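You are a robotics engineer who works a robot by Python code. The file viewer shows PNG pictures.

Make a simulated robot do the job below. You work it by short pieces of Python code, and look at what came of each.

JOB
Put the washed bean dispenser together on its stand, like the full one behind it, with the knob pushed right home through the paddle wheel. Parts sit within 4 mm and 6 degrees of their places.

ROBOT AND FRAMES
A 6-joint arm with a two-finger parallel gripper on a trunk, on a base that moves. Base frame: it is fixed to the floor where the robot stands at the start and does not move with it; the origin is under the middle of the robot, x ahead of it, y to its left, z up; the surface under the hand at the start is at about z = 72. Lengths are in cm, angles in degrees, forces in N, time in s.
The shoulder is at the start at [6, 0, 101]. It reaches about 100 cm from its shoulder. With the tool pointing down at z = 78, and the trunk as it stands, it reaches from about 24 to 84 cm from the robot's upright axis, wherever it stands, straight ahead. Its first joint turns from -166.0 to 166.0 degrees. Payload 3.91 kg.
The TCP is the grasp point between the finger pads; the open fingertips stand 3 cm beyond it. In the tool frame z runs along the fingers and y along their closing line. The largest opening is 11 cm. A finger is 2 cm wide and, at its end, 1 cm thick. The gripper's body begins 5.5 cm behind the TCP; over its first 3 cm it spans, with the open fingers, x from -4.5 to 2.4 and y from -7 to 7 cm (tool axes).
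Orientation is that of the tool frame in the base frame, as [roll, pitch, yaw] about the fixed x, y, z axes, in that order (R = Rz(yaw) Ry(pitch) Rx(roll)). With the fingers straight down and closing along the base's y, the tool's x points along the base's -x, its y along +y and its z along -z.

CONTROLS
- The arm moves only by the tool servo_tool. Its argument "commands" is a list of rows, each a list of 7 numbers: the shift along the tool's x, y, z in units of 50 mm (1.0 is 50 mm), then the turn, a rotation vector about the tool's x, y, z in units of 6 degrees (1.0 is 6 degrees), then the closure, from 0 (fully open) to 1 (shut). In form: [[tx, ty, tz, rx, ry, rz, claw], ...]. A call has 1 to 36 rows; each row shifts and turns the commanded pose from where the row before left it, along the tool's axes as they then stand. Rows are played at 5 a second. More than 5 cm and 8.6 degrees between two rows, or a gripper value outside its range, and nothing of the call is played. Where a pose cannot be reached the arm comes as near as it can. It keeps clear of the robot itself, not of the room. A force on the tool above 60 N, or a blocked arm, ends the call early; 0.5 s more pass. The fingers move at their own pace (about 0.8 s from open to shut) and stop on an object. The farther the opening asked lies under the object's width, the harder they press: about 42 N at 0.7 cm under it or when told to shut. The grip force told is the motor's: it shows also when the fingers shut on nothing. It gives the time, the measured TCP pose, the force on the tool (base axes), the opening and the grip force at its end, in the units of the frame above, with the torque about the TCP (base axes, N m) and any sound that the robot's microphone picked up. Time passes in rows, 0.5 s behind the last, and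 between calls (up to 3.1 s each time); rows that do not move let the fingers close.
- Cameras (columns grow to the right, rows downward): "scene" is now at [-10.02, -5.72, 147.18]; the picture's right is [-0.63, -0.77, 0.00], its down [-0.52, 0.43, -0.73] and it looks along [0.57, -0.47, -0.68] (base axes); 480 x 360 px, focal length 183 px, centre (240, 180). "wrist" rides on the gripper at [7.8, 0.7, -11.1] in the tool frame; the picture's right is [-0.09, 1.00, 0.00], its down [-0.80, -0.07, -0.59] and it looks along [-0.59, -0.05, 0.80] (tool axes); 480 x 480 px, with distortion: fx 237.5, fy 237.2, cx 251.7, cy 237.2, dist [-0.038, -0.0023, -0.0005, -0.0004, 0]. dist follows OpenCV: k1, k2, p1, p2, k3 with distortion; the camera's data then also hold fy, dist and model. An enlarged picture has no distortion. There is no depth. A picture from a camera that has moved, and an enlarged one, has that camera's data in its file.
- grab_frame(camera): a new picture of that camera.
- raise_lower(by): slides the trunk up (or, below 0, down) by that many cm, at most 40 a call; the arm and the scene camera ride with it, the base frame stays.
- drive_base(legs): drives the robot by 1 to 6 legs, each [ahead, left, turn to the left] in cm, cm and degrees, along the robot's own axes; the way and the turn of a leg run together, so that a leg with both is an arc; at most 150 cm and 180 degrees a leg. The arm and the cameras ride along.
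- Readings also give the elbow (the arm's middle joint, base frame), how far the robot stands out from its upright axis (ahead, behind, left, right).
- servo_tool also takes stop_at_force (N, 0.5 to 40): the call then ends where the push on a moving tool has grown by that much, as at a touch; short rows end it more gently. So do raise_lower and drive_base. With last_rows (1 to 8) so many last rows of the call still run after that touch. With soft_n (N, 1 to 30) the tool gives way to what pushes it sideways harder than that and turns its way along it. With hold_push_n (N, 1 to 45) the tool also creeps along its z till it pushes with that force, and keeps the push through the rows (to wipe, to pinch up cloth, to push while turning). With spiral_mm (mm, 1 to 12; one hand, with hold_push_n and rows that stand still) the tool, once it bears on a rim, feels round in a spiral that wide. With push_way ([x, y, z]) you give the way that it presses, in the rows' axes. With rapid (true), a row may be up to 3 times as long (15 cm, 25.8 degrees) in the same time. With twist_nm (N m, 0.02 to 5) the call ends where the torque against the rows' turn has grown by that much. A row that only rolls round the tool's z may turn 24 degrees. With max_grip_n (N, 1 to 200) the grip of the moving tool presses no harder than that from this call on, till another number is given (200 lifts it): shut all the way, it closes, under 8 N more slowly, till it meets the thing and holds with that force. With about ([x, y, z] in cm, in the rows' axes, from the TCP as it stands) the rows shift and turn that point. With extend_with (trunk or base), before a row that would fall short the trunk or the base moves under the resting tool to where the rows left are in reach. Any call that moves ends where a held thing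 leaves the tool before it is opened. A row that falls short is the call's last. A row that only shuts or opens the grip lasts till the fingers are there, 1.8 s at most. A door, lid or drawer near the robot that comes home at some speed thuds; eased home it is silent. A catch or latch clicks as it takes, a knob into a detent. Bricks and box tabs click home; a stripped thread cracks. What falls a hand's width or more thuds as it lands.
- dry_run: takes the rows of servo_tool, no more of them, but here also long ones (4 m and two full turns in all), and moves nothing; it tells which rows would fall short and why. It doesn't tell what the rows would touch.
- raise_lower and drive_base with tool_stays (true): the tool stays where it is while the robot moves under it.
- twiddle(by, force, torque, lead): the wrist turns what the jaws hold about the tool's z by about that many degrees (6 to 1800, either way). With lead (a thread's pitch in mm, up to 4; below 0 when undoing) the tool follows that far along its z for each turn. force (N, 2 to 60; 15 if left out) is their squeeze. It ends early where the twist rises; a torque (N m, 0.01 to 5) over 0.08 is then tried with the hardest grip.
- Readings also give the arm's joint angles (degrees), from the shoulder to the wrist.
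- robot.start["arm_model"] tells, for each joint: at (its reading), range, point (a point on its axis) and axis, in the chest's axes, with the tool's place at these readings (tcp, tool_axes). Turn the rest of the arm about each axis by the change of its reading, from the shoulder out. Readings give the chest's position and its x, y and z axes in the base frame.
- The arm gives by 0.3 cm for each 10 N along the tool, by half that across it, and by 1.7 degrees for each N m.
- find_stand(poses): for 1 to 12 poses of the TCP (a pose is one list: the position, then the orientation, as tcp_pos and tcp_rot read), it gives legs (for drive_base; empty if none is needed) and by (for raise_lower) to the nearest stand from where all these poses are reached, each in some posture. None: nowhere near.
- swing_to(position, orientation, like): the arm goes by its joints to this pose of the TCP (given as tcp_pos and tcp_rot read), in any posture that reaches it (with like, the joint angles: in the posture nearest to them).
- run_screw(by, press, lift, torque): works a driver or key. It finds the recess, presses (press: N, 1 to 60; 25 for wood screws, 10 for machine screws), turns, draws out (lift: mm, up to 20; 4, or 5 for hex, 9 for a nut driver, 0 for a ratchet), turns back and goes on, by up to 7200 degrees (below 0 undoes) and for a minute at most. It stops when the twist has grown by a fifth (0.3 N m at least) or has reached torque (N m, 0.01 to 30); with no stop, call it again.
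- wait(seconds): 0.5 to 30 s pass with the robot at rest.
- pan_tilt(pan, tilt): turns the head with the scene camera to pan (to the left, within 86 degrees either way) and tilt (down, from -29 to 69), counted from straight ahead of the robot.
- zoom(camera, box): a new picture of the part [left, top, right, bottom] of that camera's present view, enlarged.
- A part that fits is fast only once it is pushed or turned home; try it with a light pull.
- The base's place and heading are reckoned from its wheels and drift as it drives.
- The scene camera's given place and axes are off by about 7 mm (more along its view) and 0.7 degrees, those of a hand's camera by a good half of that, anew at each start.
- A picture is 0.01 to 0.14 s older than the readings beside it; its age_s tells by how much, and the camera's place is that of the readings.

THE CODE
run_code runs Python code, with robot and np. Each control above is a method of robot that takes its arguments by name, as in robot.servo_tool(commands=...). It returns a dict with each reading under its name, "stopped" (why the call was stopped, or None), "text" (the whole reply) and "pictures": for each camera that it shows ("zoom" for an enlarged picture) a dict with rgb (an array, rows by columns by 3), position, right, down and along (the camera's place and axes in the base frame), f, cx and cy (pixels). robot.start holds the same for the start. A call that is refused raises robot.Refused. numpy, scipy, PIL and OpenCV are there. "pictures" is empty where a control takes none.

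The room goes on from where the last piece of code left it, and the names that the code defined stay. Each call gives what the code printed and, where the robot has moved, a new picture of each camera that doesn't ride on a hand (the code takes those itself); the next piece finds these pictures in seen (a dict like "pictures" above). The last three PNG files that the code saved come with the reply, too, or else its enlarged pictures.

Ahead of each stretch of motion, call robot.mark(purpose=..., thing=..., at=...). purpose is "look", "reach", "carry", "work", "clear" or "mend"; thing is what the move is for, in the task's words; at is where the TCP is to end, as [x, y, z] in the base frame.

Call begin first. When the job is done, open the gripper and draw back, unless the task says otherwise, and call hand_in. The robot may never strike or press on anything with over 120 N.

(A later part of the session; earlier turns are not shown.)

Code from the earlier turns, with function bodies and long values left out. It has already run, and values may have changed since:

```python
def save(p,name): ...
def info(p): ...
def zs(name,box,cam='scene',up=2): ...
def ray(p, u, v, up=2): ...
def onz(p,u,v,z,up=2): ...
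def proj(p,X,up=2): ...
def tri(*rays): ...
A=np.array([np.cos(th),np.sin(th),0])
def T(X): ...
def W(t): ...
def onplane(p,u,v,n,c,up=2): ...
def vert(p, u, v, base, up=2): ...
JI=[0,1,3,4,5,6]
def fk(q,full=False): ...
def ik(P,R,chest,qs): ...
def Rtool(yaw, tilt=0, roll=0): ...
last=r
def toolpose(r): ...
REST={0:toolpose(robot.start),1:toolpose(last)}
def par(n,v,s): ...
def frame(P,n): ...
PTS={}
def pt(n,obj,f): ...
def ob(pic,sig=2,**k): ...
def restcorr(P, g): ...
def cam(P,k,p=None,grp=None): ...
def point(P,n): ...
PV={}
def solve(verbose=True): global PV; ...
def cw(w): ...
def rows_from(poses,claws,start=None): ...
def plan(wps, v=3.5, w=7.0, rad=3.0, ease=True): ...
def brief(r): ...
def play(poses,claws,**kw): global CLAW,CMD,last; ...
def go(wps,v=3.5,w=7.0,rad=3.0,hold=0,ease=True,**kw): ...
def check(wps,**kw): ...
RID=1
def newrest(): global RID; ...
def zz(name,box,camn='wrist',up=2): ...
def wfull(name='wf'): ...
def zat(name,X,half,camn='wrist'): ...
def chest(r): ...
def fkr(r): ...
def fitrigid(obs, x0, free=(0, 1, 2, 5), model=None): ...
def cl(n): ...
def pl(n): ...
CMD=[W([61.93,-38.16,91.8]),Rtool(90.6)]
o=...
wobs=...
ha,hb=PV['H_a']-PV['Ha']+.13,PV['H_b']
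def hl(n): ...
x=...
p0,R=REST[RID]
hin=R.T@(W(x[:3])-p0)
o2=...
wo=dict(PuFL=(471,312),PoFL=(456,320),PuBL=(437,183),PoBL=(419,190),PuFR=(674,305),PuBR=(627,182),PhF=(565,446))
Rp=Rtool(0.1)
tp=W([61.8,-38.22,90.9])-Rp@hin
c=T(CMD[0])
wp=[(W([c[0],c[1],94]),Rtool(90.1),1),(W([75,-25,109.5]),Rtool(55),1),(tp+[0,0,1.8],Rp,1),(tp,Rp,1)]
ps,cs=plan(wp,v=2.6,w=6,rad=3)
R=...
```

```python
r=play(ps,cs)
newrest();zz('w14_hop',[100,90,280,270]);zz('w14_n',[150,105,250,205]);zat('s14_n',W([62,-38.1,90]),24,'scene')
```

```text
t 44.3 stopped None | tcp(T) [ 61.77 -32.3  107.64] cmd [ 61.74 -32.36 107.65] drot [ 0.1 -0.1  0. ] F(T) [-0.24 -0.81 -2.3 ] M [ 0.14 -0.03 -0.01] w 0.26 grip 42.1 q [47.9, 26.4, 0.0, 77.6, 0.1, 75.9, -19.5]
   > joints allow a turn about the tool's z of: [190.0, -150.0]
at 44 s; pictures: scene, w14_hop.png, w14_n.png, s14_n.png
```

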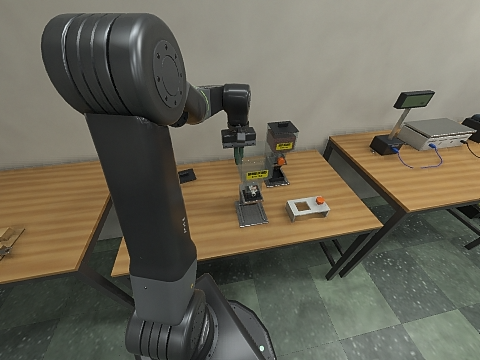

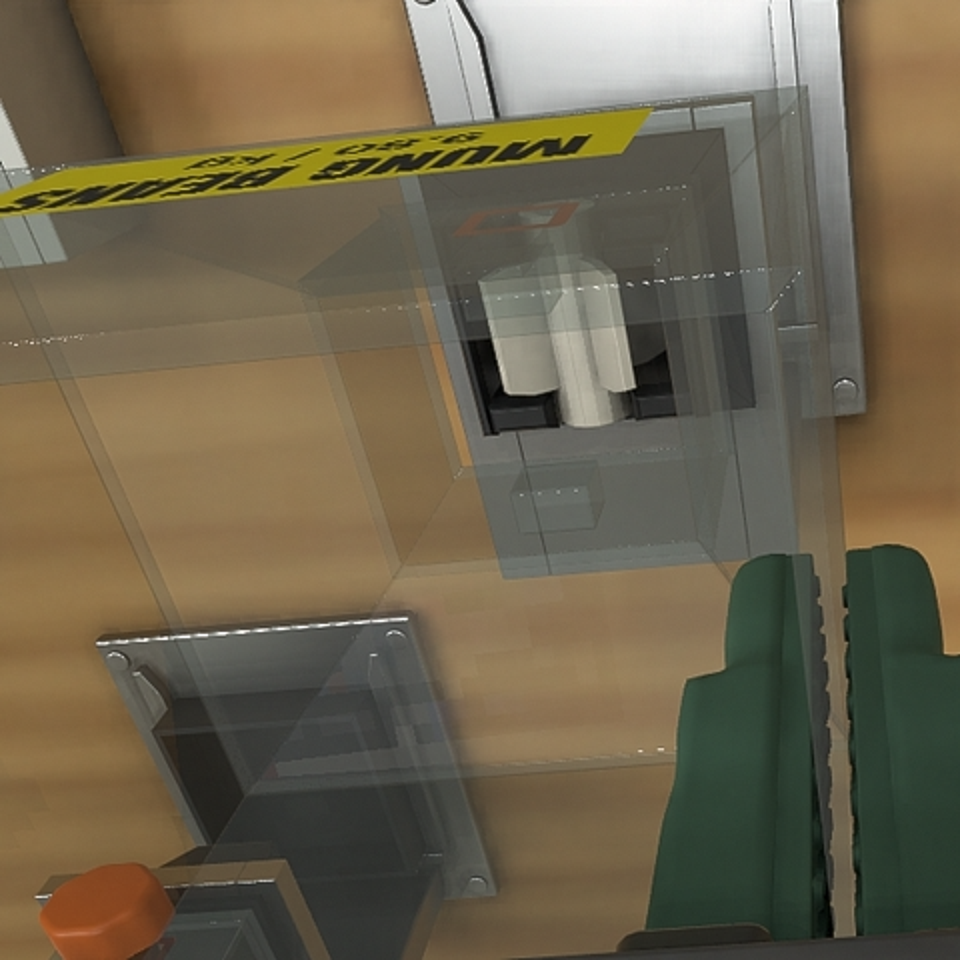

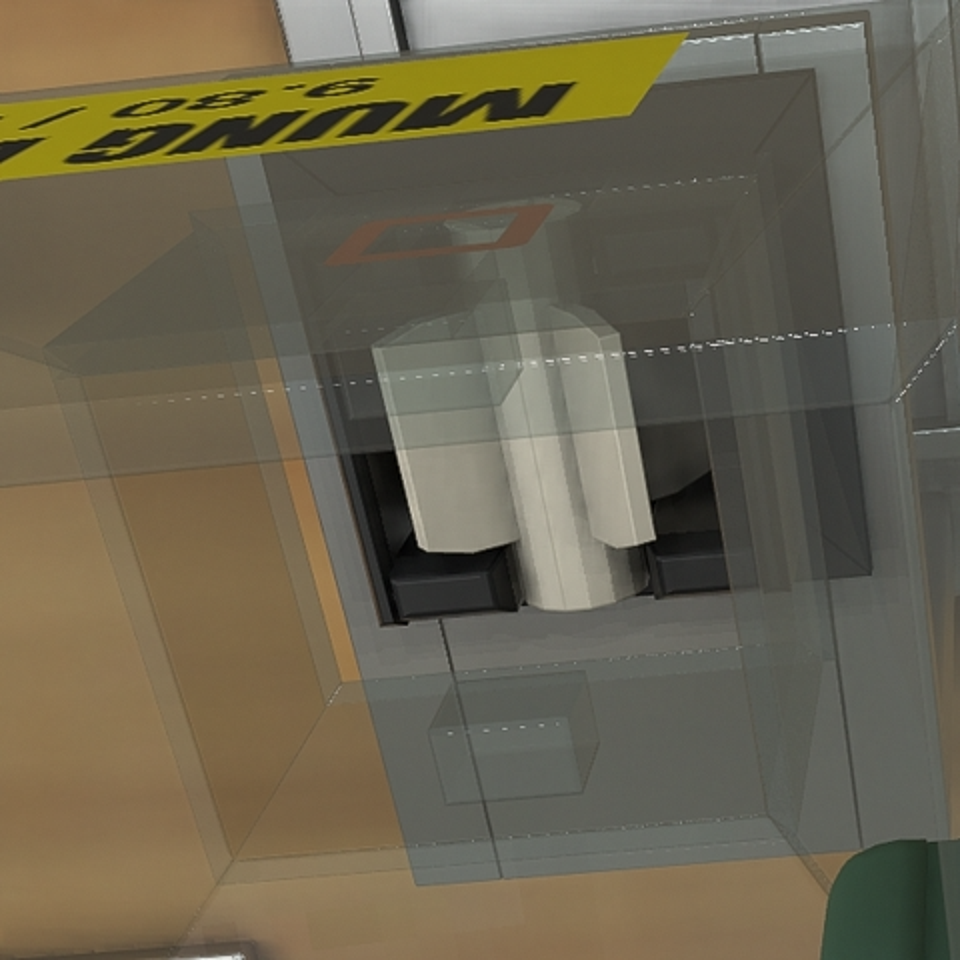

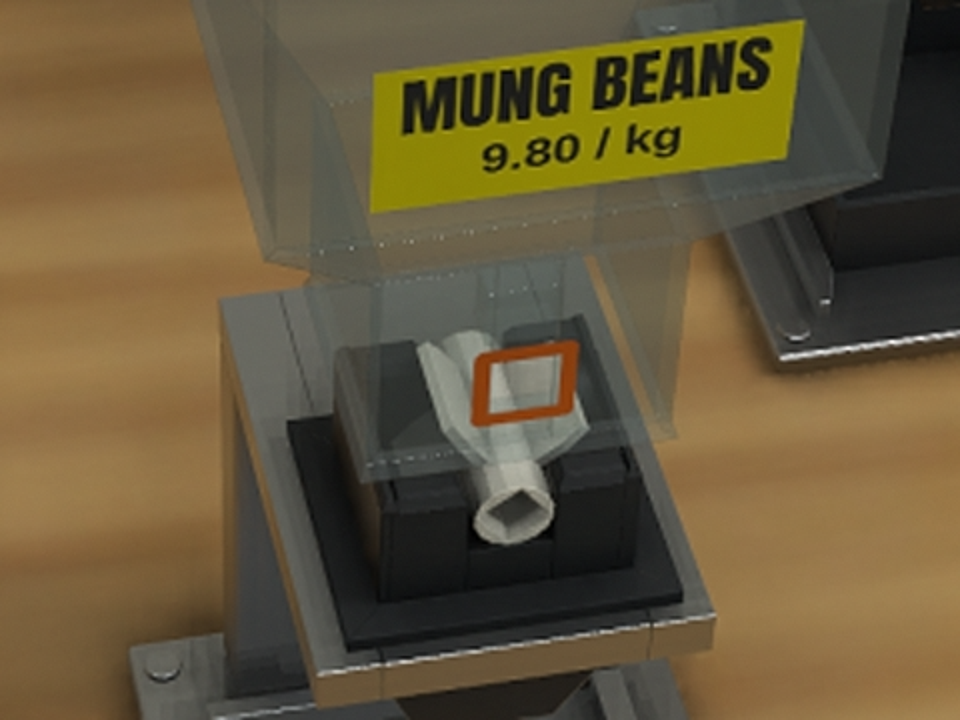

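```python
ob('w14_n',StFL=(866,23),StBR=(415,885),sig=3)
ob('w14_hop',SsBL=(846,391),SbBL=(864,414),StBR=(504,579),StFL=(752,101),sig=2.5)
ob('s14_n',StFL=(317,676),StFR=(716,616),StBL=(219,300),SsBL=(163,666),SbBL=(130,645),sig=3)
solve(False);print({k:round(float(v),2) for k,v in PV.items() if k.startswith(('S_','nw14'))})
o=[('w14_hop',hl(n),uv) for n,uv in dict(H1FR=(807,85),H2FR=(803,264),H0FL=(736,452),H0BL=(456,478),H0BR=(378,207),H1BL=(246,794)).items()]+[('w14_n',hl(n),uv) for n,uv in dict(H0BR=(189,213),H0BL=(328,707),H0FL=(836,658),H0FR=(770,152)).items()]
o2=[('s14_n',hl(n),uv) for n,uv in dict(H0FR=(361,484),H0BR=(678,437),H1FR=(266,261),H1BR=(881,178)).items()]
xh=fitrigid(o,[61.8,-38.2,91,0,0,-90],range(6));xh=fitrigid(o+o2,[61.8,-38.2,91,0,0,-90],range(6))
oc=[('w14_n',cl(n),uv) for n,uv in dict(CfFL=(814,72),CfBL=(872,574),CtBR=(380,626)).items()]+[('s14_n',cl(n),uv) for n,uv in dict(CfFL=(347,644),CfFR=(682,593),CfBL=(286,422),CwFL=(379,603),CwFR=(633,565),CsFL=(468,550),CsFR=(553,537)).items()]
xc=fitrigid(oc,[62,-38,86,0,0,0],(0,1,2,5))
# hole frame on the hopper's front face
c=cam(PV,'s14_n');fr=[T(onplane(c,*uv,A,xh[0]-PV['Hnb']))-xh[:3] for uv in [(471,427),(574,411),(579,339),(476,353),(488,414),(557,403),(561,353),(492,363)]];print(np.array(fr))
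```

```text
{'S_a': 62.0, 'S_b': -38.14, 'S_y': 0.12, 'nw14_0': 0.02, 'nw14_1': -0.0, 'nw14_2': -0.0, 'nw14_3': 0.01, 'nw14_4': -0.01, 'nw14_5': 0.01}
fit [ 61.61 -38.04  90.84   0.05  -0.05 -89.65] res [0, -1, 0, 0, 0, 1, -2, 0, 0, 0, 1, 1, 1, 1, -1, -3, 1, -1, 0, 1]
fit [ 61.61 -38.05  90.85   0.03  -0.04 -89.6 ] res [0, -1, -1, 0, 0, 1, -3, 0, -1, 0, 1, 2, 0, 1, -2, -3, 1, -1, -1, 1, -1, -1, -2, 0, -4, 1, -4, 0]
fit [ 61.84 -38.19  85.99   0.     0.     0.22] res [-2, 0, 0, 0, 0, 0, 0, -3, 1, -2, 1, -2, 0, 0, -1, 1, -2, 3, -2, 4]
[[-3.02  1.06  1.21]
 [-3.02 -1.14  1.26]
 [-3.02 -1.12  3.38]
 [-3.02  1.04  3.38]
 [-3.02  0.71  1.53]
 [-3.02 -0.76  1.57]
 [-3.02 -0.76  3.04]
 [-3.02  0.69  3.02]]
at 44 s; pictures: none, as the robot has not moved
```

```python
Rp=Rtool(-0.05);tp2=CMD[0]+W([.22,-.14,0]);print(T(tp2))
ps,cs=plan([(tp2+[0,0,-.8],Rp,1),(tp2+[0,0,-5.15],Rp,1)],v=0.6,rad=.3)
r=play(ps,cs,stop_at_force=6)
newrest();zz('w15_n',[150,105,250,205]);zat('s15_n',W([62,-38.1,88]),20,'scene')
```

```text
[ 61.96 -32.5  107.65]
t 47.0 stopped None | tcp(T) [ 62.06 -32.42 102.72] cmd [ 61.96 -32.5  102.5 ] drot [-0.   -0.    0.15] F(T) [0.49 0.15 1.7 ] M [ 0.1   0.07 -0.02] w 0.26 grip 42.0 q [47.9, 29.6, 0.0, 81.5, 0.0, 68.9, -19.4]
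   > joints allow a turn about the tool's z of: [190.0, -150.0]
at 47 s; pictures: scene, w15_n.png, s15_n.png
```

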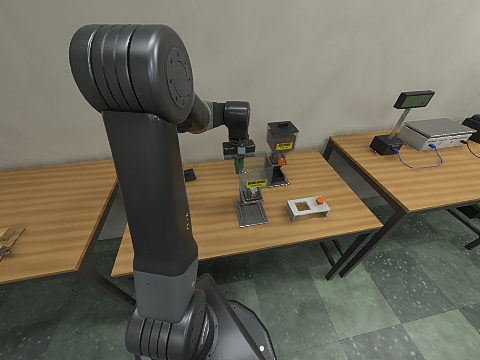

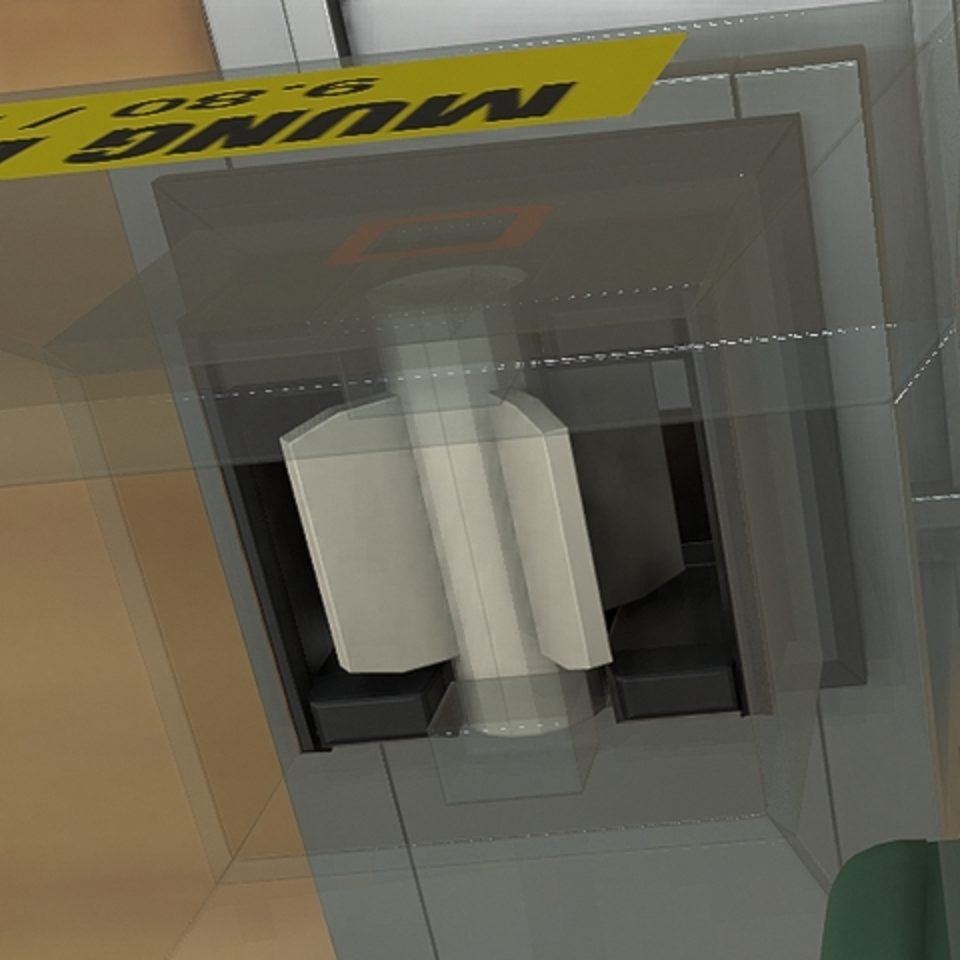

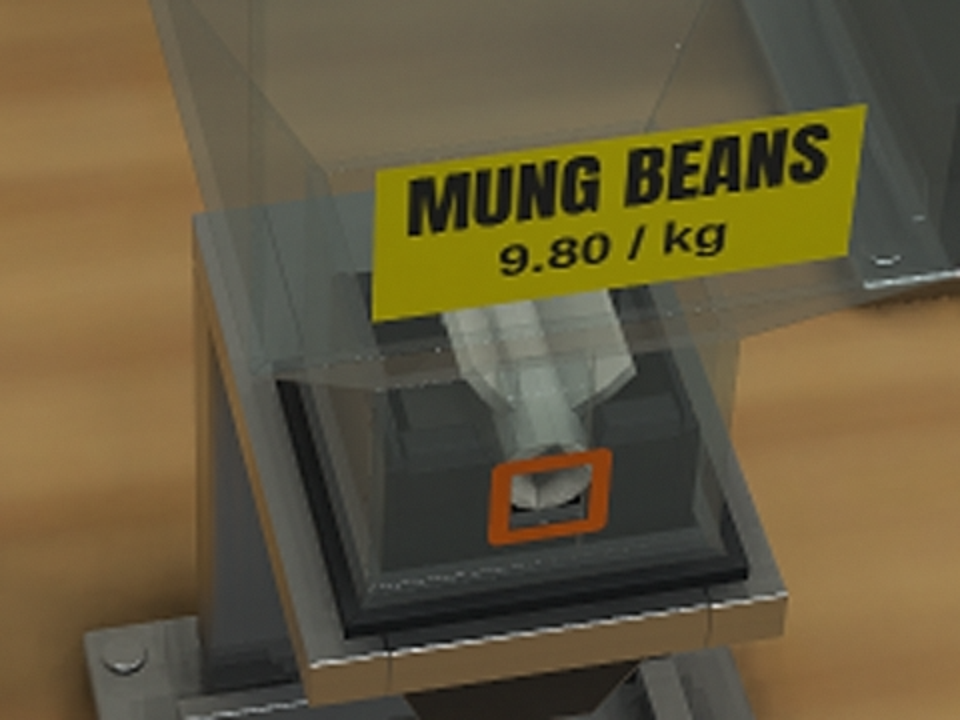

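```python
zat('s15_kn',W([57,-70,79.5]),12,'scene');zat('s15_fk',W([80,-58,88]),14,'scene');zz('w15_fk',[60,220,180,340])
X,e=tri(ray(cam(PV,'w2_kn'),424,582),ray(cam(PV,'rack1'),663,247),ray(cam(PV,'knobz'),492,325));print(T(X),e)
```

```text
[ 56.85 -70.35  81.06] [0.06, 0.03, 0.04]
at 47 s; pictures: s15_kn.png, s15_fk.png, w15_fk.png
```

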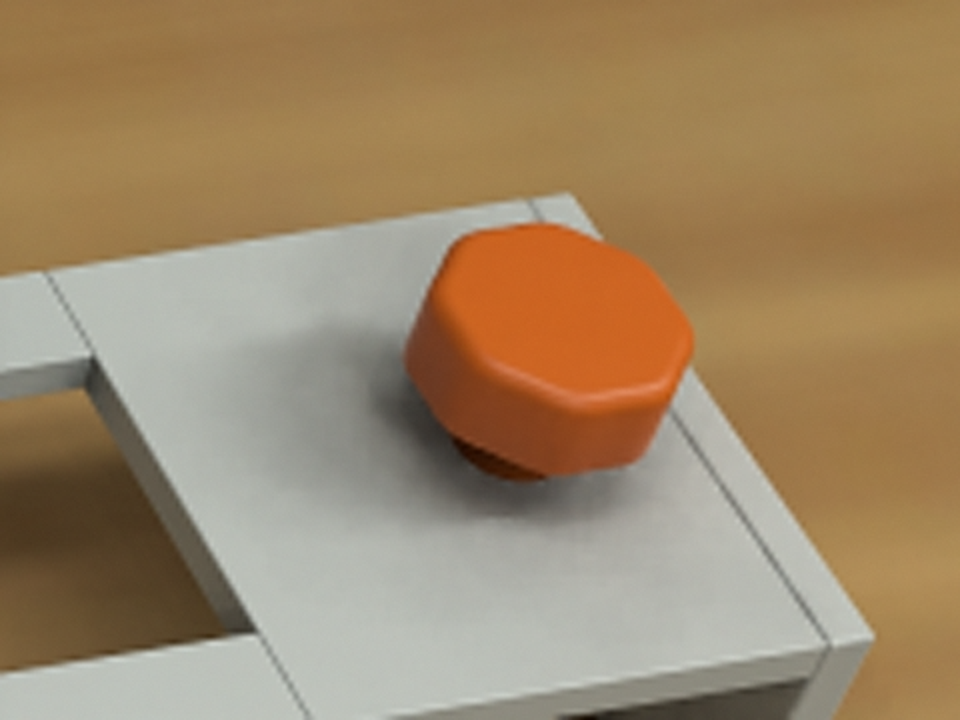

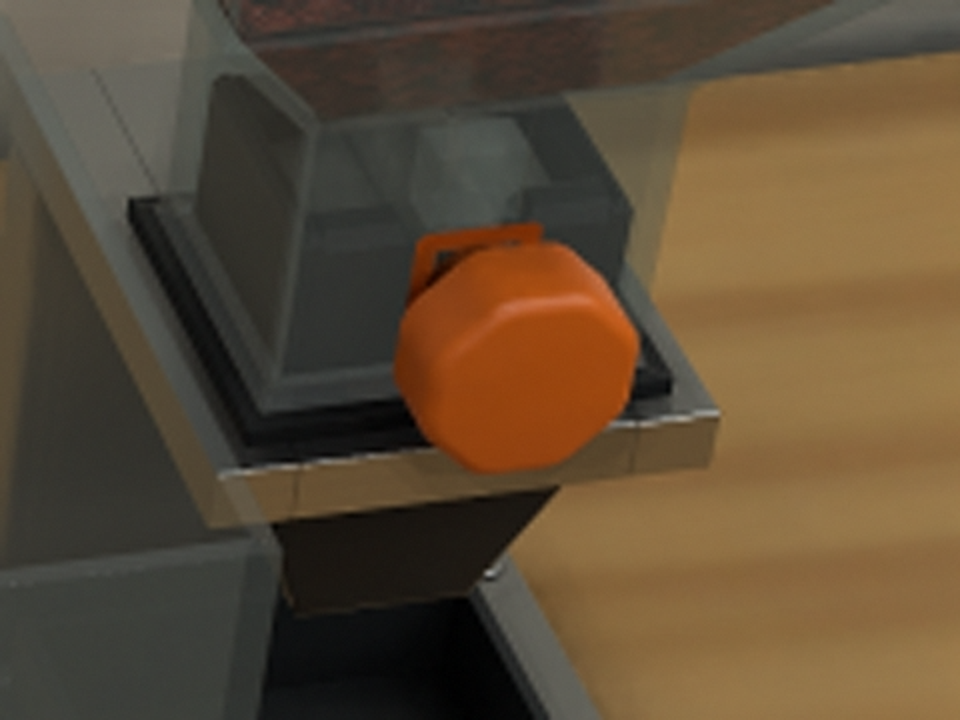

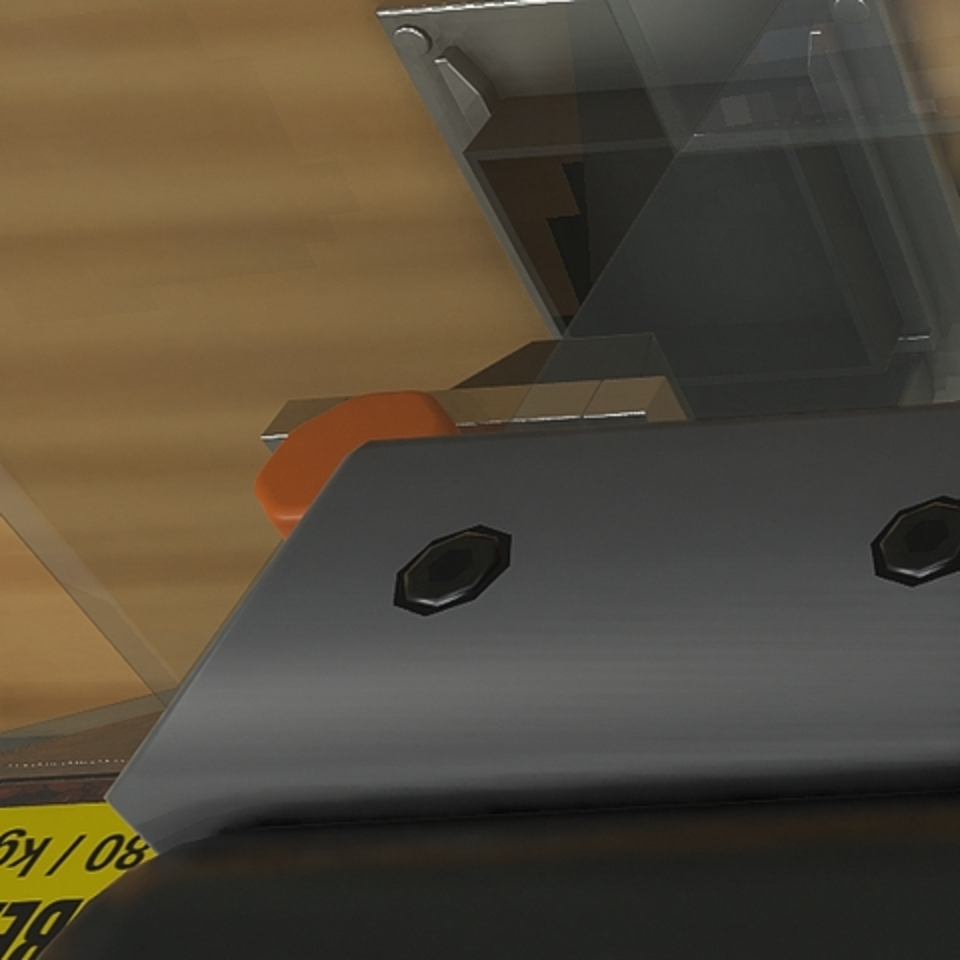

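```python
def sl(n): return np.array(PTS[n][1](PV))
xf=fitrigid([('s15_fk',sl(n),uv) for n,uv in dict(StFL=(220,475),StFR=(719,413)).items()]+[('full1',sl(n),uv) for n,uv in dict(StFL=(380,321),StFR=(631,291),SsFL=(319,651),SsFR=(644,603),SsBL=(213,401),StBL=(280,123)).items()],[85,-58,PV['z0'],0,0,0],(0,1,5))
print('full knob face rel. to axis',T(onz(cam(PV,'s15_fk'),528,384,88.15))-xf[:3])
c=cam(PV,'full1');print('full tray top',[T(onz(c,*uv,75.4))-xf[:3] for uv in [(350,547),(589,517),(279,396)]],'bottom',[T(onz(c,*uv,72.65))-xf[:3] for uv in [(347,598),(582,566)]])
c=cam(PV,'s15_kn');print([T(onz(c,*uv,80.85)) for uv in [(585,408),(665,395),(484,367),(437,298)]],T(onplane(c,553,478,A,56.85-1.95)))
c=T(CMD[0]);c[2]=102.65
robot.mark(purpose='clear',thing='hopper',at=W([c[0],c[1],110]).tolist())
play([(W(c),CMD[1])],[cw(2.6)],max_grip_n=200)
robot.mark(purpose='reach',thing='knob',at=W([56.85,-70.35,82.3]).tolist())
wp=[(W([c[0],c[1],111]),Rtool(0),cw(2.6)),(W([58,-55,110.5]),Rtool(0),cw(5)),(W([56.85,-70.35,96]),Rtool(0),cw(6)),(W([56.85,-70.35,87]),Rtool(0),cw(6))]
check(wp);go(wp,v=3.5,rad=3)
newrest();zat('w16_kn',W([56.85,-70.35,81]),50);zat('s16_kn',W([57,-70,82]),20,'scene')
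```

```text
fit [ 84.93 -58.03  71.95   0.     0.     0.36] res [-4, 2, 1, 0, 2, 1, 2, -1, -1, -4, 0, -2, 0, 1, 0, 0]
full knob face rel. to axis [-5.76 -0.01 16.2 ]
full tray top [array([-4.25,  4.53,  3.45]), array([-4.33, -4.48,  3.45]), array([4.4 , 4.65, 3.45])] bottom [array([-4.08,  4.28,  0.7 ]), array([-4.06, -4.78,  0.7 ])]
[array([ 55.27, -70.02,  80.85]), array([ 55.28, -71.29,  80.85]), array([ 56.27, -68.96,  80.85]), array([ 57.63, -68.92,  80.85])] [ 54.9  -69.66  79.78]
t 47.8 stopped None | tcp(T) [ 62.09 -32.48 102.73] cmd [ 61.96 -32.5  102.65] drot [0.   0.1  0.05] F(T) [-0.26 -0.37 -0.6 ] M [ 0.03 -0.02  0.  ] w 2.59 grip 0.0 q [47.9, 29.7, 0.0, 81.2, -0.1, 69.1, -19.4]
   > joints allow a turn about the tool's z of: [190.0, -150.0]
20 rows every row is in reach
t 52.9 stopped None | tcp(T) [ 57.02 -70.5   87.13] cmd [ 56.85 -70.35  87.  ] drot [-0.1 -0.1  0.2] F(T) [ 0.3   0.28 -0.4 ] M [0.01 0.   0.04] w 5.94 grip 0.0 q [80.5, 67.3, 0.0, 38.1, -0.1, 74.3, -52.1]
   > joints allow a turn about the tool's z of: [220.0, -120.0]
at 53 s; pictures: scene, w16_kn.png, s16_kn.png
```

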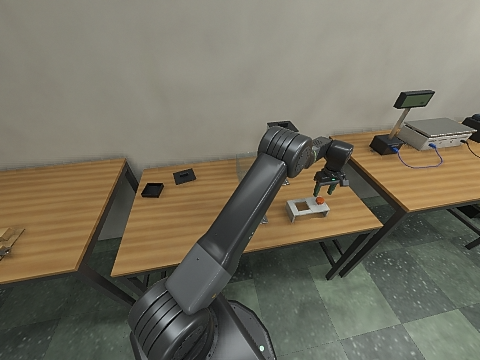

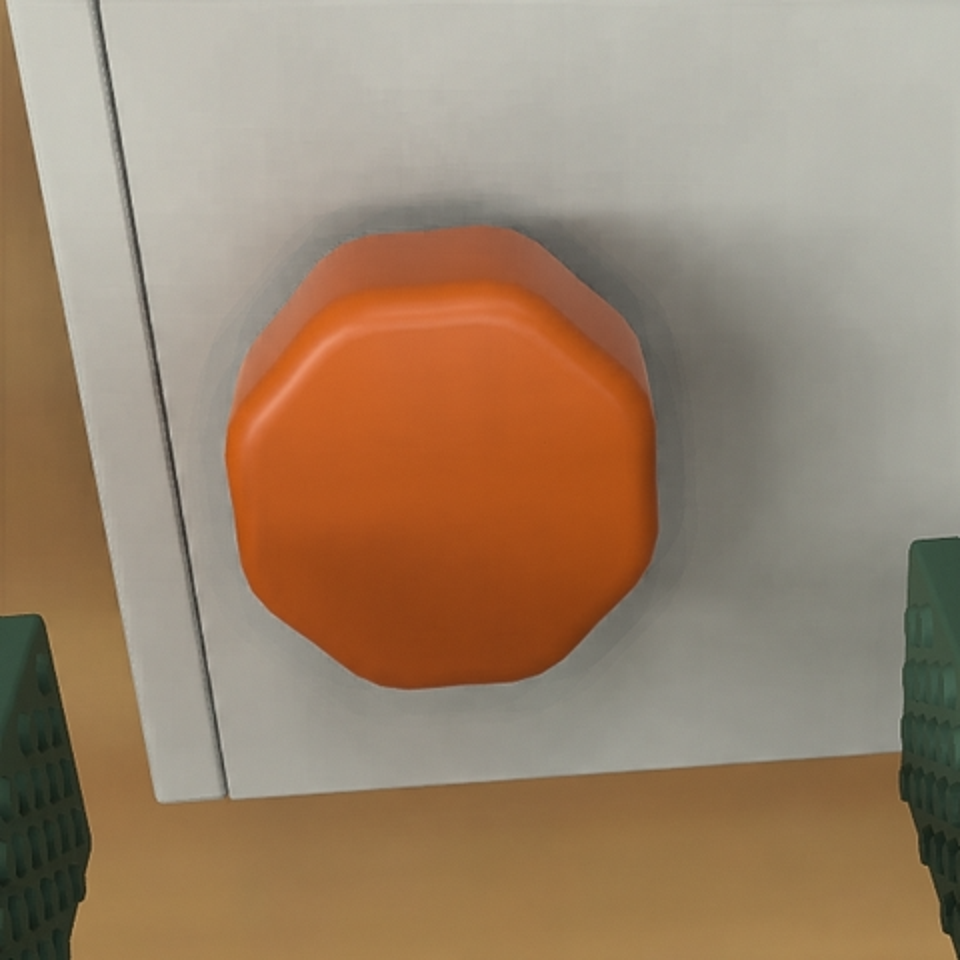

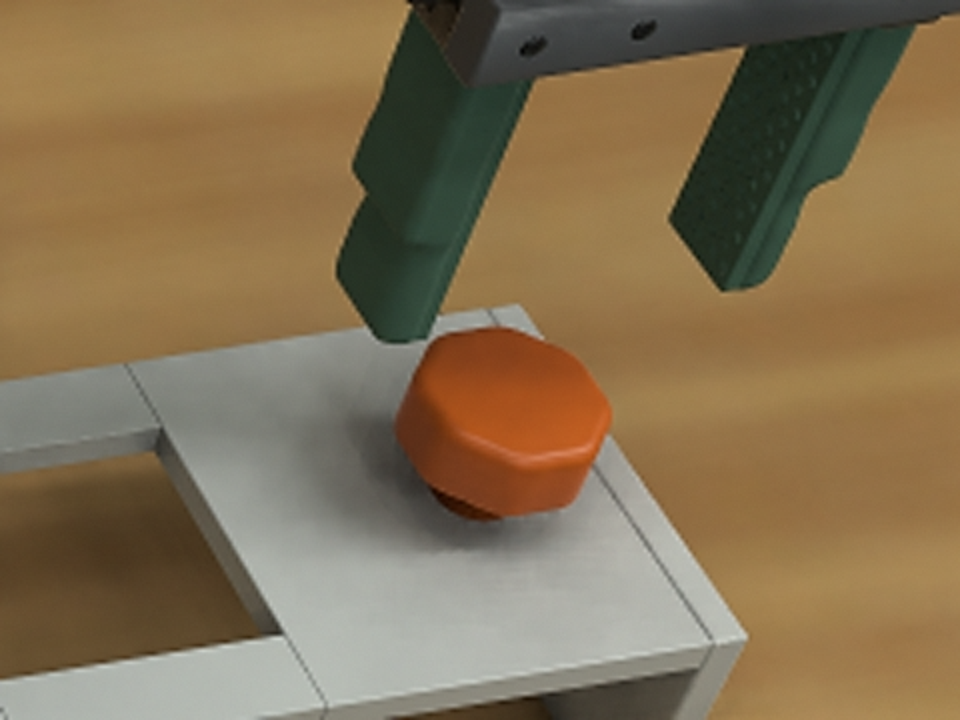

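```python
ob('w16_kn',KtBR=(157,803),sig=4)
ob('s16_kn',KtFR=(747,636),KtBR=(519,303),sig=3)
solve(False);print({k:round(float(v),2) for k,v in PV.items() if k.startswith(('K','nw16'))})
c=cam(PV,'w16_kn')
for z in (80.5,80.8):
    q=np.array([T(onz(c,*uv,z)) for uv in [(226,455),(240,570),(655,420),(657,535),(405,689),(515,682),(370,289),(490,281)]]);print(q.round(2).tolist(),(q[:2,1].mean()+q[2:4,1].mean())/2,(q[4:6,0].mean()+q[6:,0].mean())/2)
print(T(onplane(c,425,229,A,55.1)),T(fkr(last)[0]))
X,e=tri(ray(c,444,497),ray(cam(PV,'s15_kn'),563,312),ray(cam(PV,'w2_kn'),424,582));print(T(X),e)
```

```text
{'K_a': 57.02, 'K_b': -65.16, 'K_y': 0.05, 'Ka': 4.45, 'Kb': 8.93, 'Kz': 5.94, 'nw16_0': 0.03, 'nw16_1': 0.06, 'nw16_2': -0.01, 'nw16_3': 0.03, 'nw16_4': -0.01, 'nw16_5': 0.02}
[[56.58, -72.46, 80.5], [57.64, -72.48, 80.5], [56.58, -68.83, 80.5], [57.62, -68.84, 80.5], [58.93, -71.16, 80.5], [58.94, -70.16, 80.5], [55.28, -71.09, 80.5], [55.3, -70.12, 80.5]] -70.65380850790072 57.110192715670095
[[56.46, -72.41, 80.8], [57.5, -72.44, 80.8], [56.46, -68.85, 80.8], [57.48, -68.86, 80.8], [58.77, -71.14, 80.8], [58.78, -70.16, 80.8], [55.18, -71.08, 80.8], [55.2, -70.12, 80.8]] -70.64155926930704 56.979572761743
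[ 55.1  -70.64  79.66] [ 56.8  -70.48  87.12]
[ 56.93 -70.59  80.89] [0.04, 0.05, 0.08]
at 53 s; pictures: none, as the robot has not moved
```

```python
go([(W([56.85,-70.55,82.25]),Rtool(0),cw(5.2))],v=2)
r=play([tuple(CMD)],[1.0],max_grip_n=200)
newrest();zat('w17_kn',W([56.95,-70.6,81]),50)
robot.mark(purpose='carry',thing='knob to the dispenser',at=W([48.5,-38.3,88.15]).tolist())
go([(W([56.85,-70.55,91.5]),Rtool(0),1)],v=2.5)
newrest();zat('s18_kn',W([57,-70.6,85.5]),14,'scene');zat('w18_kn',W([56.95,-70.6,88]),50)
```

```text
t 54.9 stopped None | tcp(T) [ 57.06 -70.52  82.48] cmd [ 56.85 -70.55  82.25] drot [0.1 0.1 0.2] F(T) [0.65 0.69 0.2 ] M [-0.    0.01  0.05] w 5.24 grip 0.1 q [80.5, 71.1, 0.0, 38.0, 0.0, 70.8, -52.1]
   > joints allow a turn about the tool's z of: [220.0, -120.0]
t 55.9 stopped None | tcp(T) [ 57.08 -70.52  82.51] cmd [ 56.85 -70.55  82.25] drot [0.  0.  0.2] F(T) [ 0.45 -1.46  0.5 ] M [-0.04 -0.05  0.02] w 3.54 grip 42.0 q [80.5, 71.1, 0.0, 38.1, 0.0, 70.7, -52.1]
   > mean force: [-0.1, -1.11, -0.01]
   > joints allow a turn about the tool's z of: [220.0, -120.0]
t 57.5 stopped None | tcp(T) [ 56.94 -70.5   91.73] cmd [ 56.85 -70.55  91.5 ] drot [0.2 0.1 0.2] F(T) [-0.68  0.2  -0.7 ] M [-0.01  0.03  0.01] w 3.54 grip 42.2 q [80.6, 64.8, 0.0, 35.6, 0.0, 79.6, -52.2]
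   > joints allow a turn about the tool's z of: [220.0, -120.0]
at 57 s; pictures: scene, w17_kn.png, s18_kn.png, w18_kn.png
```

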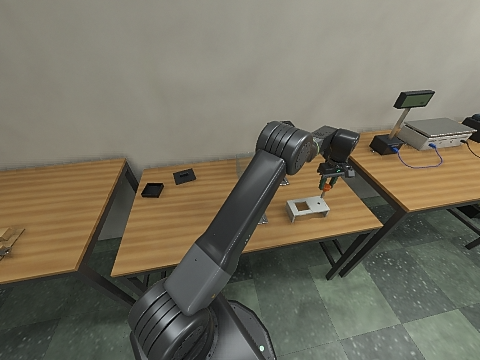

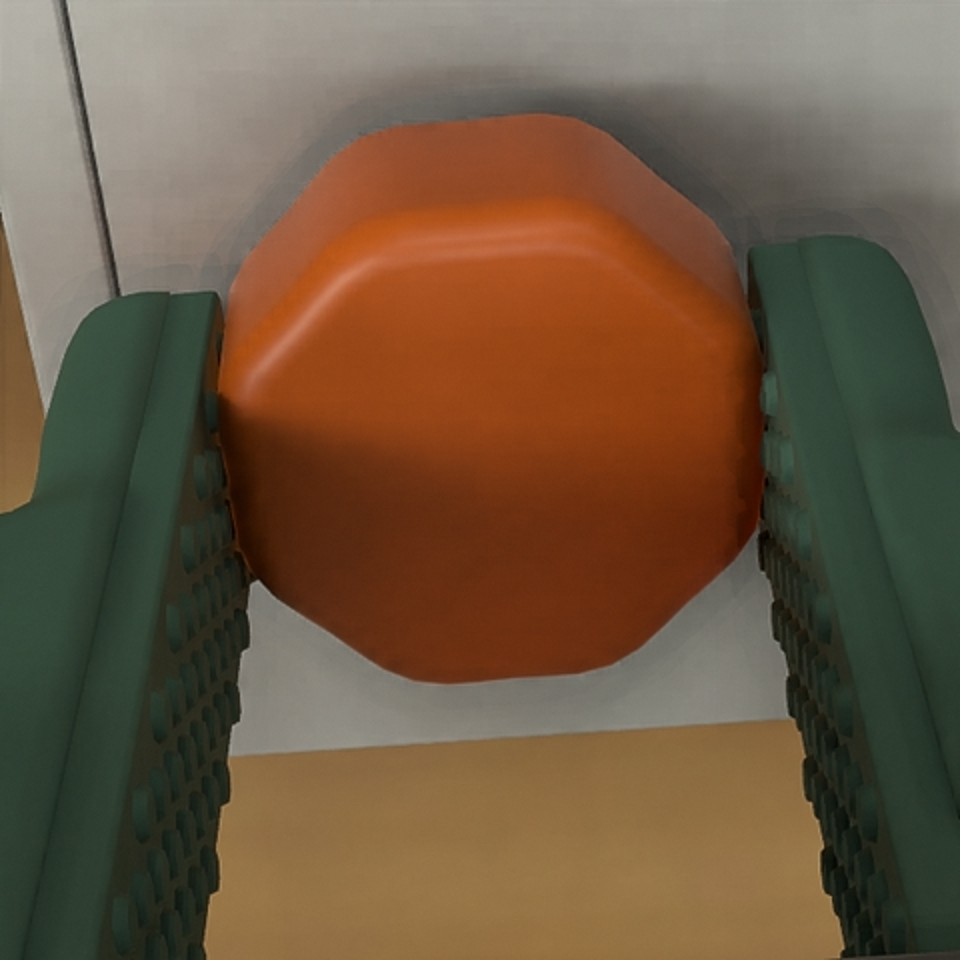

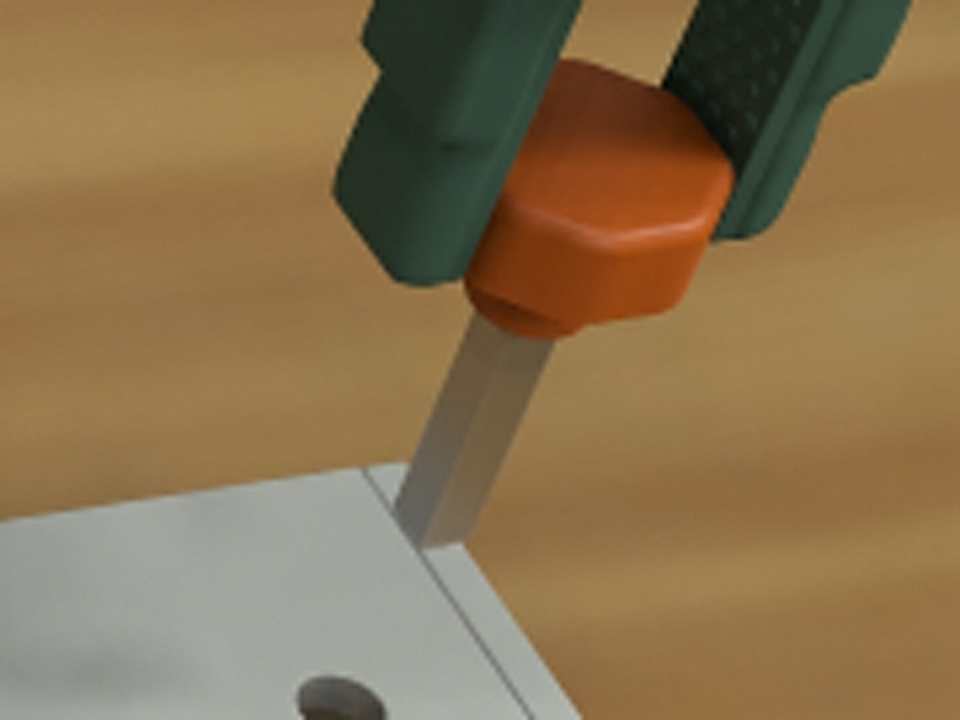

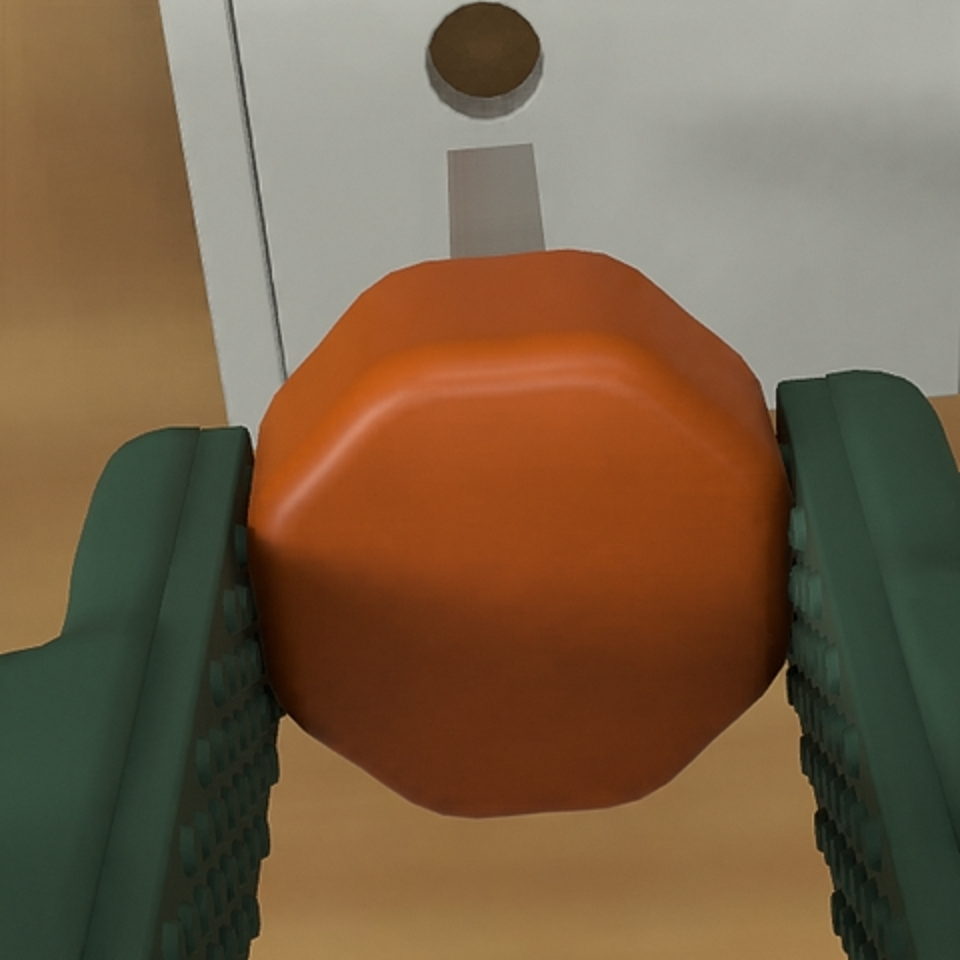

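```python
p0,R=REST[RID];cwr=cam(PV,'w18_kn');cs_=cam(PV,'s18_kn')
for a,b in [((447,151),(462,541)),((533,144),(421,549))]:
    X,e=tri(ray(cwr,*a),ray(cs_,*b));print(T(X),R.T@(X-p0),e)
print('rack hole',T(onz(cwr,484,60,77.9)),T(onz(cwr,426,60,77.9)),T(onz(cwr,543,60,77.9)))
c=cam(PV,'s12_wh');print('bore',[T(onplane(c,*uv,A,59.4)) for uv in [(578,405),(608,437),(552,485),(524,441)]])
qn=np.array(last['joint angles'])[JI]
for roll in (54.8,-35.2):
    wp=[(W([52,-62,95]),Rtool(0,30,roll*.3),1),(W([46.5,-46,91]),Rtool(0,80,roll*.9),1),(W([47,-38.3,88.15]),Rtool(0,90,roll),1)]
    ps,cs=plan(wp,v=3,w=7,rad=4);q=qn.copy();print(roll,len(ps))
    for p,Rr in ps:
        q,e=ik(p,Rr,np.array(last['chest position']),q);print('  ',T(p),'tip',T(p+Rr@[0,0,9.6]),'cam',T(p+Rr@[7.8,.7,-11.1]),q.round(0),round(e,2))
    print(robot.dry_run(commands=rows_from(ps,cs))['text'])
```

```text
[ 56.39 -70.86  82.38] [ 0.53 -0.39  9.35] [0.01, 0.01]
[ 56.3  -70.08  82.53] [0.62 0.39 9.21] [0.03, 0.03]
rack hole [ 56.97 -70.56  77.9 ] [ 56.92 -71.2   77.9 ] [ 57.03 -69.91  77.9 ]
bore [array([ 59.4 , -38.46,  89.01]), array([ 59.4 , -38.94,  88.24]), array([ 59.4 , -38.15,  87.36]), array([ 59.4 , -37.69,  88.41])]
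54.8 19
   [ 56.52 -69.98  91.73] tip [ 56.86 -69.93  82.14] cam [ 48.36 -69.18 102.56] [ 81.  63.  39.   2.  77. -52.] 0.0
   [ 55.83 -68.75  92.24] tip [ 56.88 -68.63  82.7 ] cam [ 46.91 -67.72 102.43] [ 82.  60.  44.   6.  73. -51.] 0.0
   [ 54.9  -67.11  92.91] tip [ 56.9  -66.93  83.52] cam [ 45.07 -65.72 102.19] [ 83.  56.  51.  11.  68. -52.] 0.0
   [ 53.97 -65.47  93.58] tip [ 56.91 -65.29  84.44] cam [ 43.35 -63.65 101.86] [ 85.  52.  57.  17.  63. -53.] 0.0
   [ 53.04 -63.82  94.23] tip [ 56.89 -63.7   85.44] cam [ 41.76 -61.53 101.45] [ 86.  49.  63.  24.  59. -56.] 0.0
   [ 52.2  -62.15  94.59] tip [ 56.91 -62.13  86.22] cam [ 40.4  -59.33 100.69] [ 88.  46.  68.  31.  55. -59.] 0.0
   [ 51.48 -60.43  94.55] tip [ 56.95 -60.21  86.67] cam [ 39.26 -57.41  99.66] [ 90.  44.  72.  39.  54. -63.] 0.0
   [ 50.85 -58.67  94.17] tip [ 57.05 -58.26  86.85] cam [ 38.32 -55.43  98.28] [ 92.  43.  75.  47.  54. -68.] 0.0
   [ 50.25 -56.9   93.72] tip [ 57.12 -56.37  87.04] cam [ 37.5  -53.38  96.84] [ 94.  43.  79.  56.  55. -73.] 0.0
   [ 49.64 -55.13  93.28] tip [ 57.13 -54.53  87.31] cam [ 36.78 -51.28  95.39] [ 96.  43.  83.  64.  56. -78.] 0.0
   [ 49.03 -53.36  92.84] tip [ 57.07 -52.75  87.63] cam [ 36.18 -49.11  93.96] [ 99.  43.  87.  71.  59. -83.] 0.0
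   [ 48.42 -51.6   92.4 ] tip [ 56.93 -51.04  87.99] cam [ 35.68 -46.9   92.56] [101.  44.  90.  78.  62. -89.] 0.0
   [ 47.82 -49.83  91.96] tip [ 56.72 -49.39  88.39] cam [ 35.28 -44.64  91.2 ] [103.  46.  94.  85.  65. -93.] 0.0
   [ 47.22 -48.05  91.51] tip [ 56.43 -47.78  88.81] cam [ 35.   -42.34  89.88] [105.  48.  98.  90.  70. -98.] 0.0
   [ 46.82 -46.06  90.93] tip [ 56.24 -46.01  89.11] cam [ 35.02 -39.78  88.5 ] [ 106.   51.  101.   96.   75. -103.] 0.0
   [ 46.69 -43.76  90.16] tip [ 56.22 -43.74  88.96] cam [ 35.12 -37.29  87.2 ] [ 106.   54.  105.   99.   79. -108.] 0.0
   [ 46.81 -41.19  89.22] tip [ 56.39 -41.17  88.59] cam [ 35.45 -34.58  85.79] [ 106.   57.  108.  101.   83. -112.] 0.0
   [ 46.94 -39.22  88.49] tip [ 56.54 -39.21  88.29] cam [ 35.75 -32.5   84.72] [ 105.   61.  109.  103.   87. -116.] 0.0
   [ 47.   -38.3   88.15] tip [ 56.6  -38.3   88.15] cam [ 35.9  -31.52  84.23] [ 105.   62.  110.  104.   88. -118.] 0.0
every row is in reach
-35.2 17
   [ 56.48 -69.9   91.77] tip [ 56.86 -69.93  82.17] cam [ 48.24 -69.27 102.55] [ 81.  63.  39.   2.  76. -54.] 0.0
   [ 55.69 -68.51  92.34] tip [ 56.89 -68.59  82.81] cam [ 46.54 -68.05 102.37] [ 82.  59.  46.   6.  70. -57.] 0.0
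   [ 54.64 -66.65  93.1 ] tip [ 56.91 -66.76  83.77] cam [ 44.4  -66.47 102.03] [ 83.  54.  54.  12.  64. -64.] 0.0
   [ 53.58 -64.79  93.86] tip [ 56.9  -64.89  84.85] cam [ 42.4  -64.94 101.57] [ 85.  50.  61.  19.  59. -72.] 0.0
   [ 52.57 -62.9   94.45] tip [ 56.89 -62.95  85.88] cam [ 40.6  -63.44 100.85] [ 87.  47.  66.  28.  56. -81.] 0.0
   [ 51.7  -60.95  94.57] tip [ 56.95 -61.04  86.54] cam [ 39.11 -61.76  99.62] [ 89.  44.  72.  37.  52. -92.] 0.0
   [ 50.94 -58.93  94.23] tip [ 57.05 -59.17  86.83] cam [ 37.9  -59.92  97.9 ] [  91.   42.   77.   47.   49. -105.] 0.0
   [ 50.24 -56.88  93.72] tip [ 57.14 -57.23  87.05] cam [ 36.9  -58.13  95.97] [  94.   41.   82.   58.   49. -119.] 0.0
   [ 49.54 -54.84  93.21] tip [ 57.13 -55.23  87.35] cam [ 36.07 -56.39  94.04] [  96.   41.   87.   69.   50. -133.] 0.0
   [ 48.84 -52.79  92.7 ] tip [ 57.04 -53.18  87.73] cam [ 35.4  -54.72  92.11] [  99.   42.   91.   79.   54. -147.] 0.0
   [ 48.13 -50.75  92.19] tip [ 56.84 -51.07  88.16] cam [ 34.9  -53.1   90.21] [ 102.   44.   95.   86.   59. -160.] 0.0
   [ 47.43 -48.7   91.68] tip [ 56.54 -48.92  88.65] cam [ 34.56 -51.52  88.36] [ 104.   46.   98.   92.   66. -171.] 0.0
   [ 46.9  -46.51  91.06] tip [ 56.29 -46.57  89.06] cam [ 34.55 -49.84  86.48] [ 105.   48.   98.   91.   72. -172.] 2.87
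   [ 46.7  -44.06  90.26] tip [ 56.21 -44.07  89.  ] cam [ 34.77 -47.65  84.83] [ 105.   48.   99.   91.   75. -172.] 5.63
   [ 46.8  -41.35  89.28] tip [ 56.38 -41.36  88.62] cam [ 35.25 -45.09  83.19] [ 104.   48.  101.   92.   76. -172.] 8.3
   [ 46.94 -39.27  88.51] tip [ 56.53 -39.28  88.3 ] cam [ 35.69 -43.13  81.95] [ 103.   48.  102.   92.   78. -172.] 10.35
   [ 47.   -38.3   88.15] tip [ 56.6  -38.3   88.15] cam [ 35.9  -42.22  81.37] [ 103.   48.  103.   93.   78. -172.] 11.31
would fall short: row 13, 14, 15, 16, 17 (row 13: joint 6 at its end (1 is at the shoulder); short by 1.9 cm and 6.0 degrees; another posture of the arm reaches the last pose; with extend_with the robot looks for a place from which the rows are in reach)
at 57 s; pictures: scene
```

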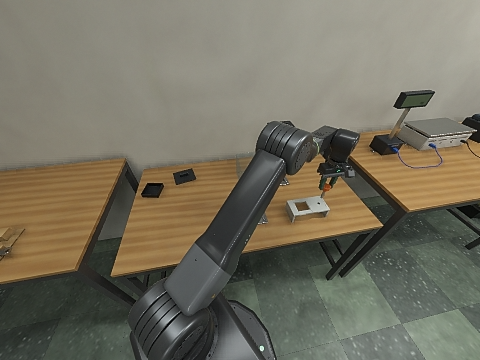

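```python
tipT=np.array([.15,0,9.28]);Rk=Rtool(0.1,90,54.8)
tk=W([56.9,-38.28,88.15])-Rk@tipT;print(T(tk))
wp=[(W([50.5,-62,95]),Rtool(0,30,16),1),(W([45,-45,90.5]),Rtool(0,80,49),1),(tk-1.5*A,Rk,1),(tk,Rk,1)]
ps,cs=plan(wp,v=3,w=6.5,rad=4);print([T(p+Rr@tipT).round(1).tolist() for p,Rr in ps])
d=robot.dry_run(commands=rows_from(ps,cs))['text'];print(d)
if 'every row' in d:
    play(ps,cs)
    newrest();zat('w19_kn',W([58,-38.3,88.15]),40);zat('s19_kn',W([57.5,-38.3,88.15]),14,'scene');wfull()
```

```text
[ 47.62 -38.42  88.24]
[[56.6, -70.0, 82.4], [56.4, -68.7, 83.0], [56.1, -67.1, 83.7], [55.8, -65.6, 84.5], [55.5, -64.0, 85.5], [55.3, -62.5, 86.3], [55.2, -60.8, 86.7], [55.2, -58.8, 86.9], [55.3, -56.9, 87.0], [55.3, -55.1, 87.1], [55.3, -53.3, 87.3], [55.2, -51.5, 87.5], [55.0, -49.8, 87.8], [54.8, -48.2, 88.1], [54.5, -46.6, 88.4], [54.4, -44.8, 88.6], [54.6, -42.4, 88.5], [55.1, -39.8, 88.3], [55.9, -38.3, 88.2], [56.9, -38.3, 88.2]]
every row is in reach
t 61.9 stopped None | tcp(T) [ 47.73 -38.43  88.36] cmd [ 47.62 -38.42  88.24] drot [-0.2   0.08 -0.26] F(T) [ 0.53  0.29 -0.6 ] M [-0.02  0.01  0.  ] w 3.54 grip 42.4 q [103.8, 61.9, 0.0, 109.8, 104.7, 87.9, -117.5]
   > joints allow a turn about the tool's z of: [290.0, -50.0]
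at 62 s; pictures: scene, w19_kn.png, s19_kn.png, wf.png
```

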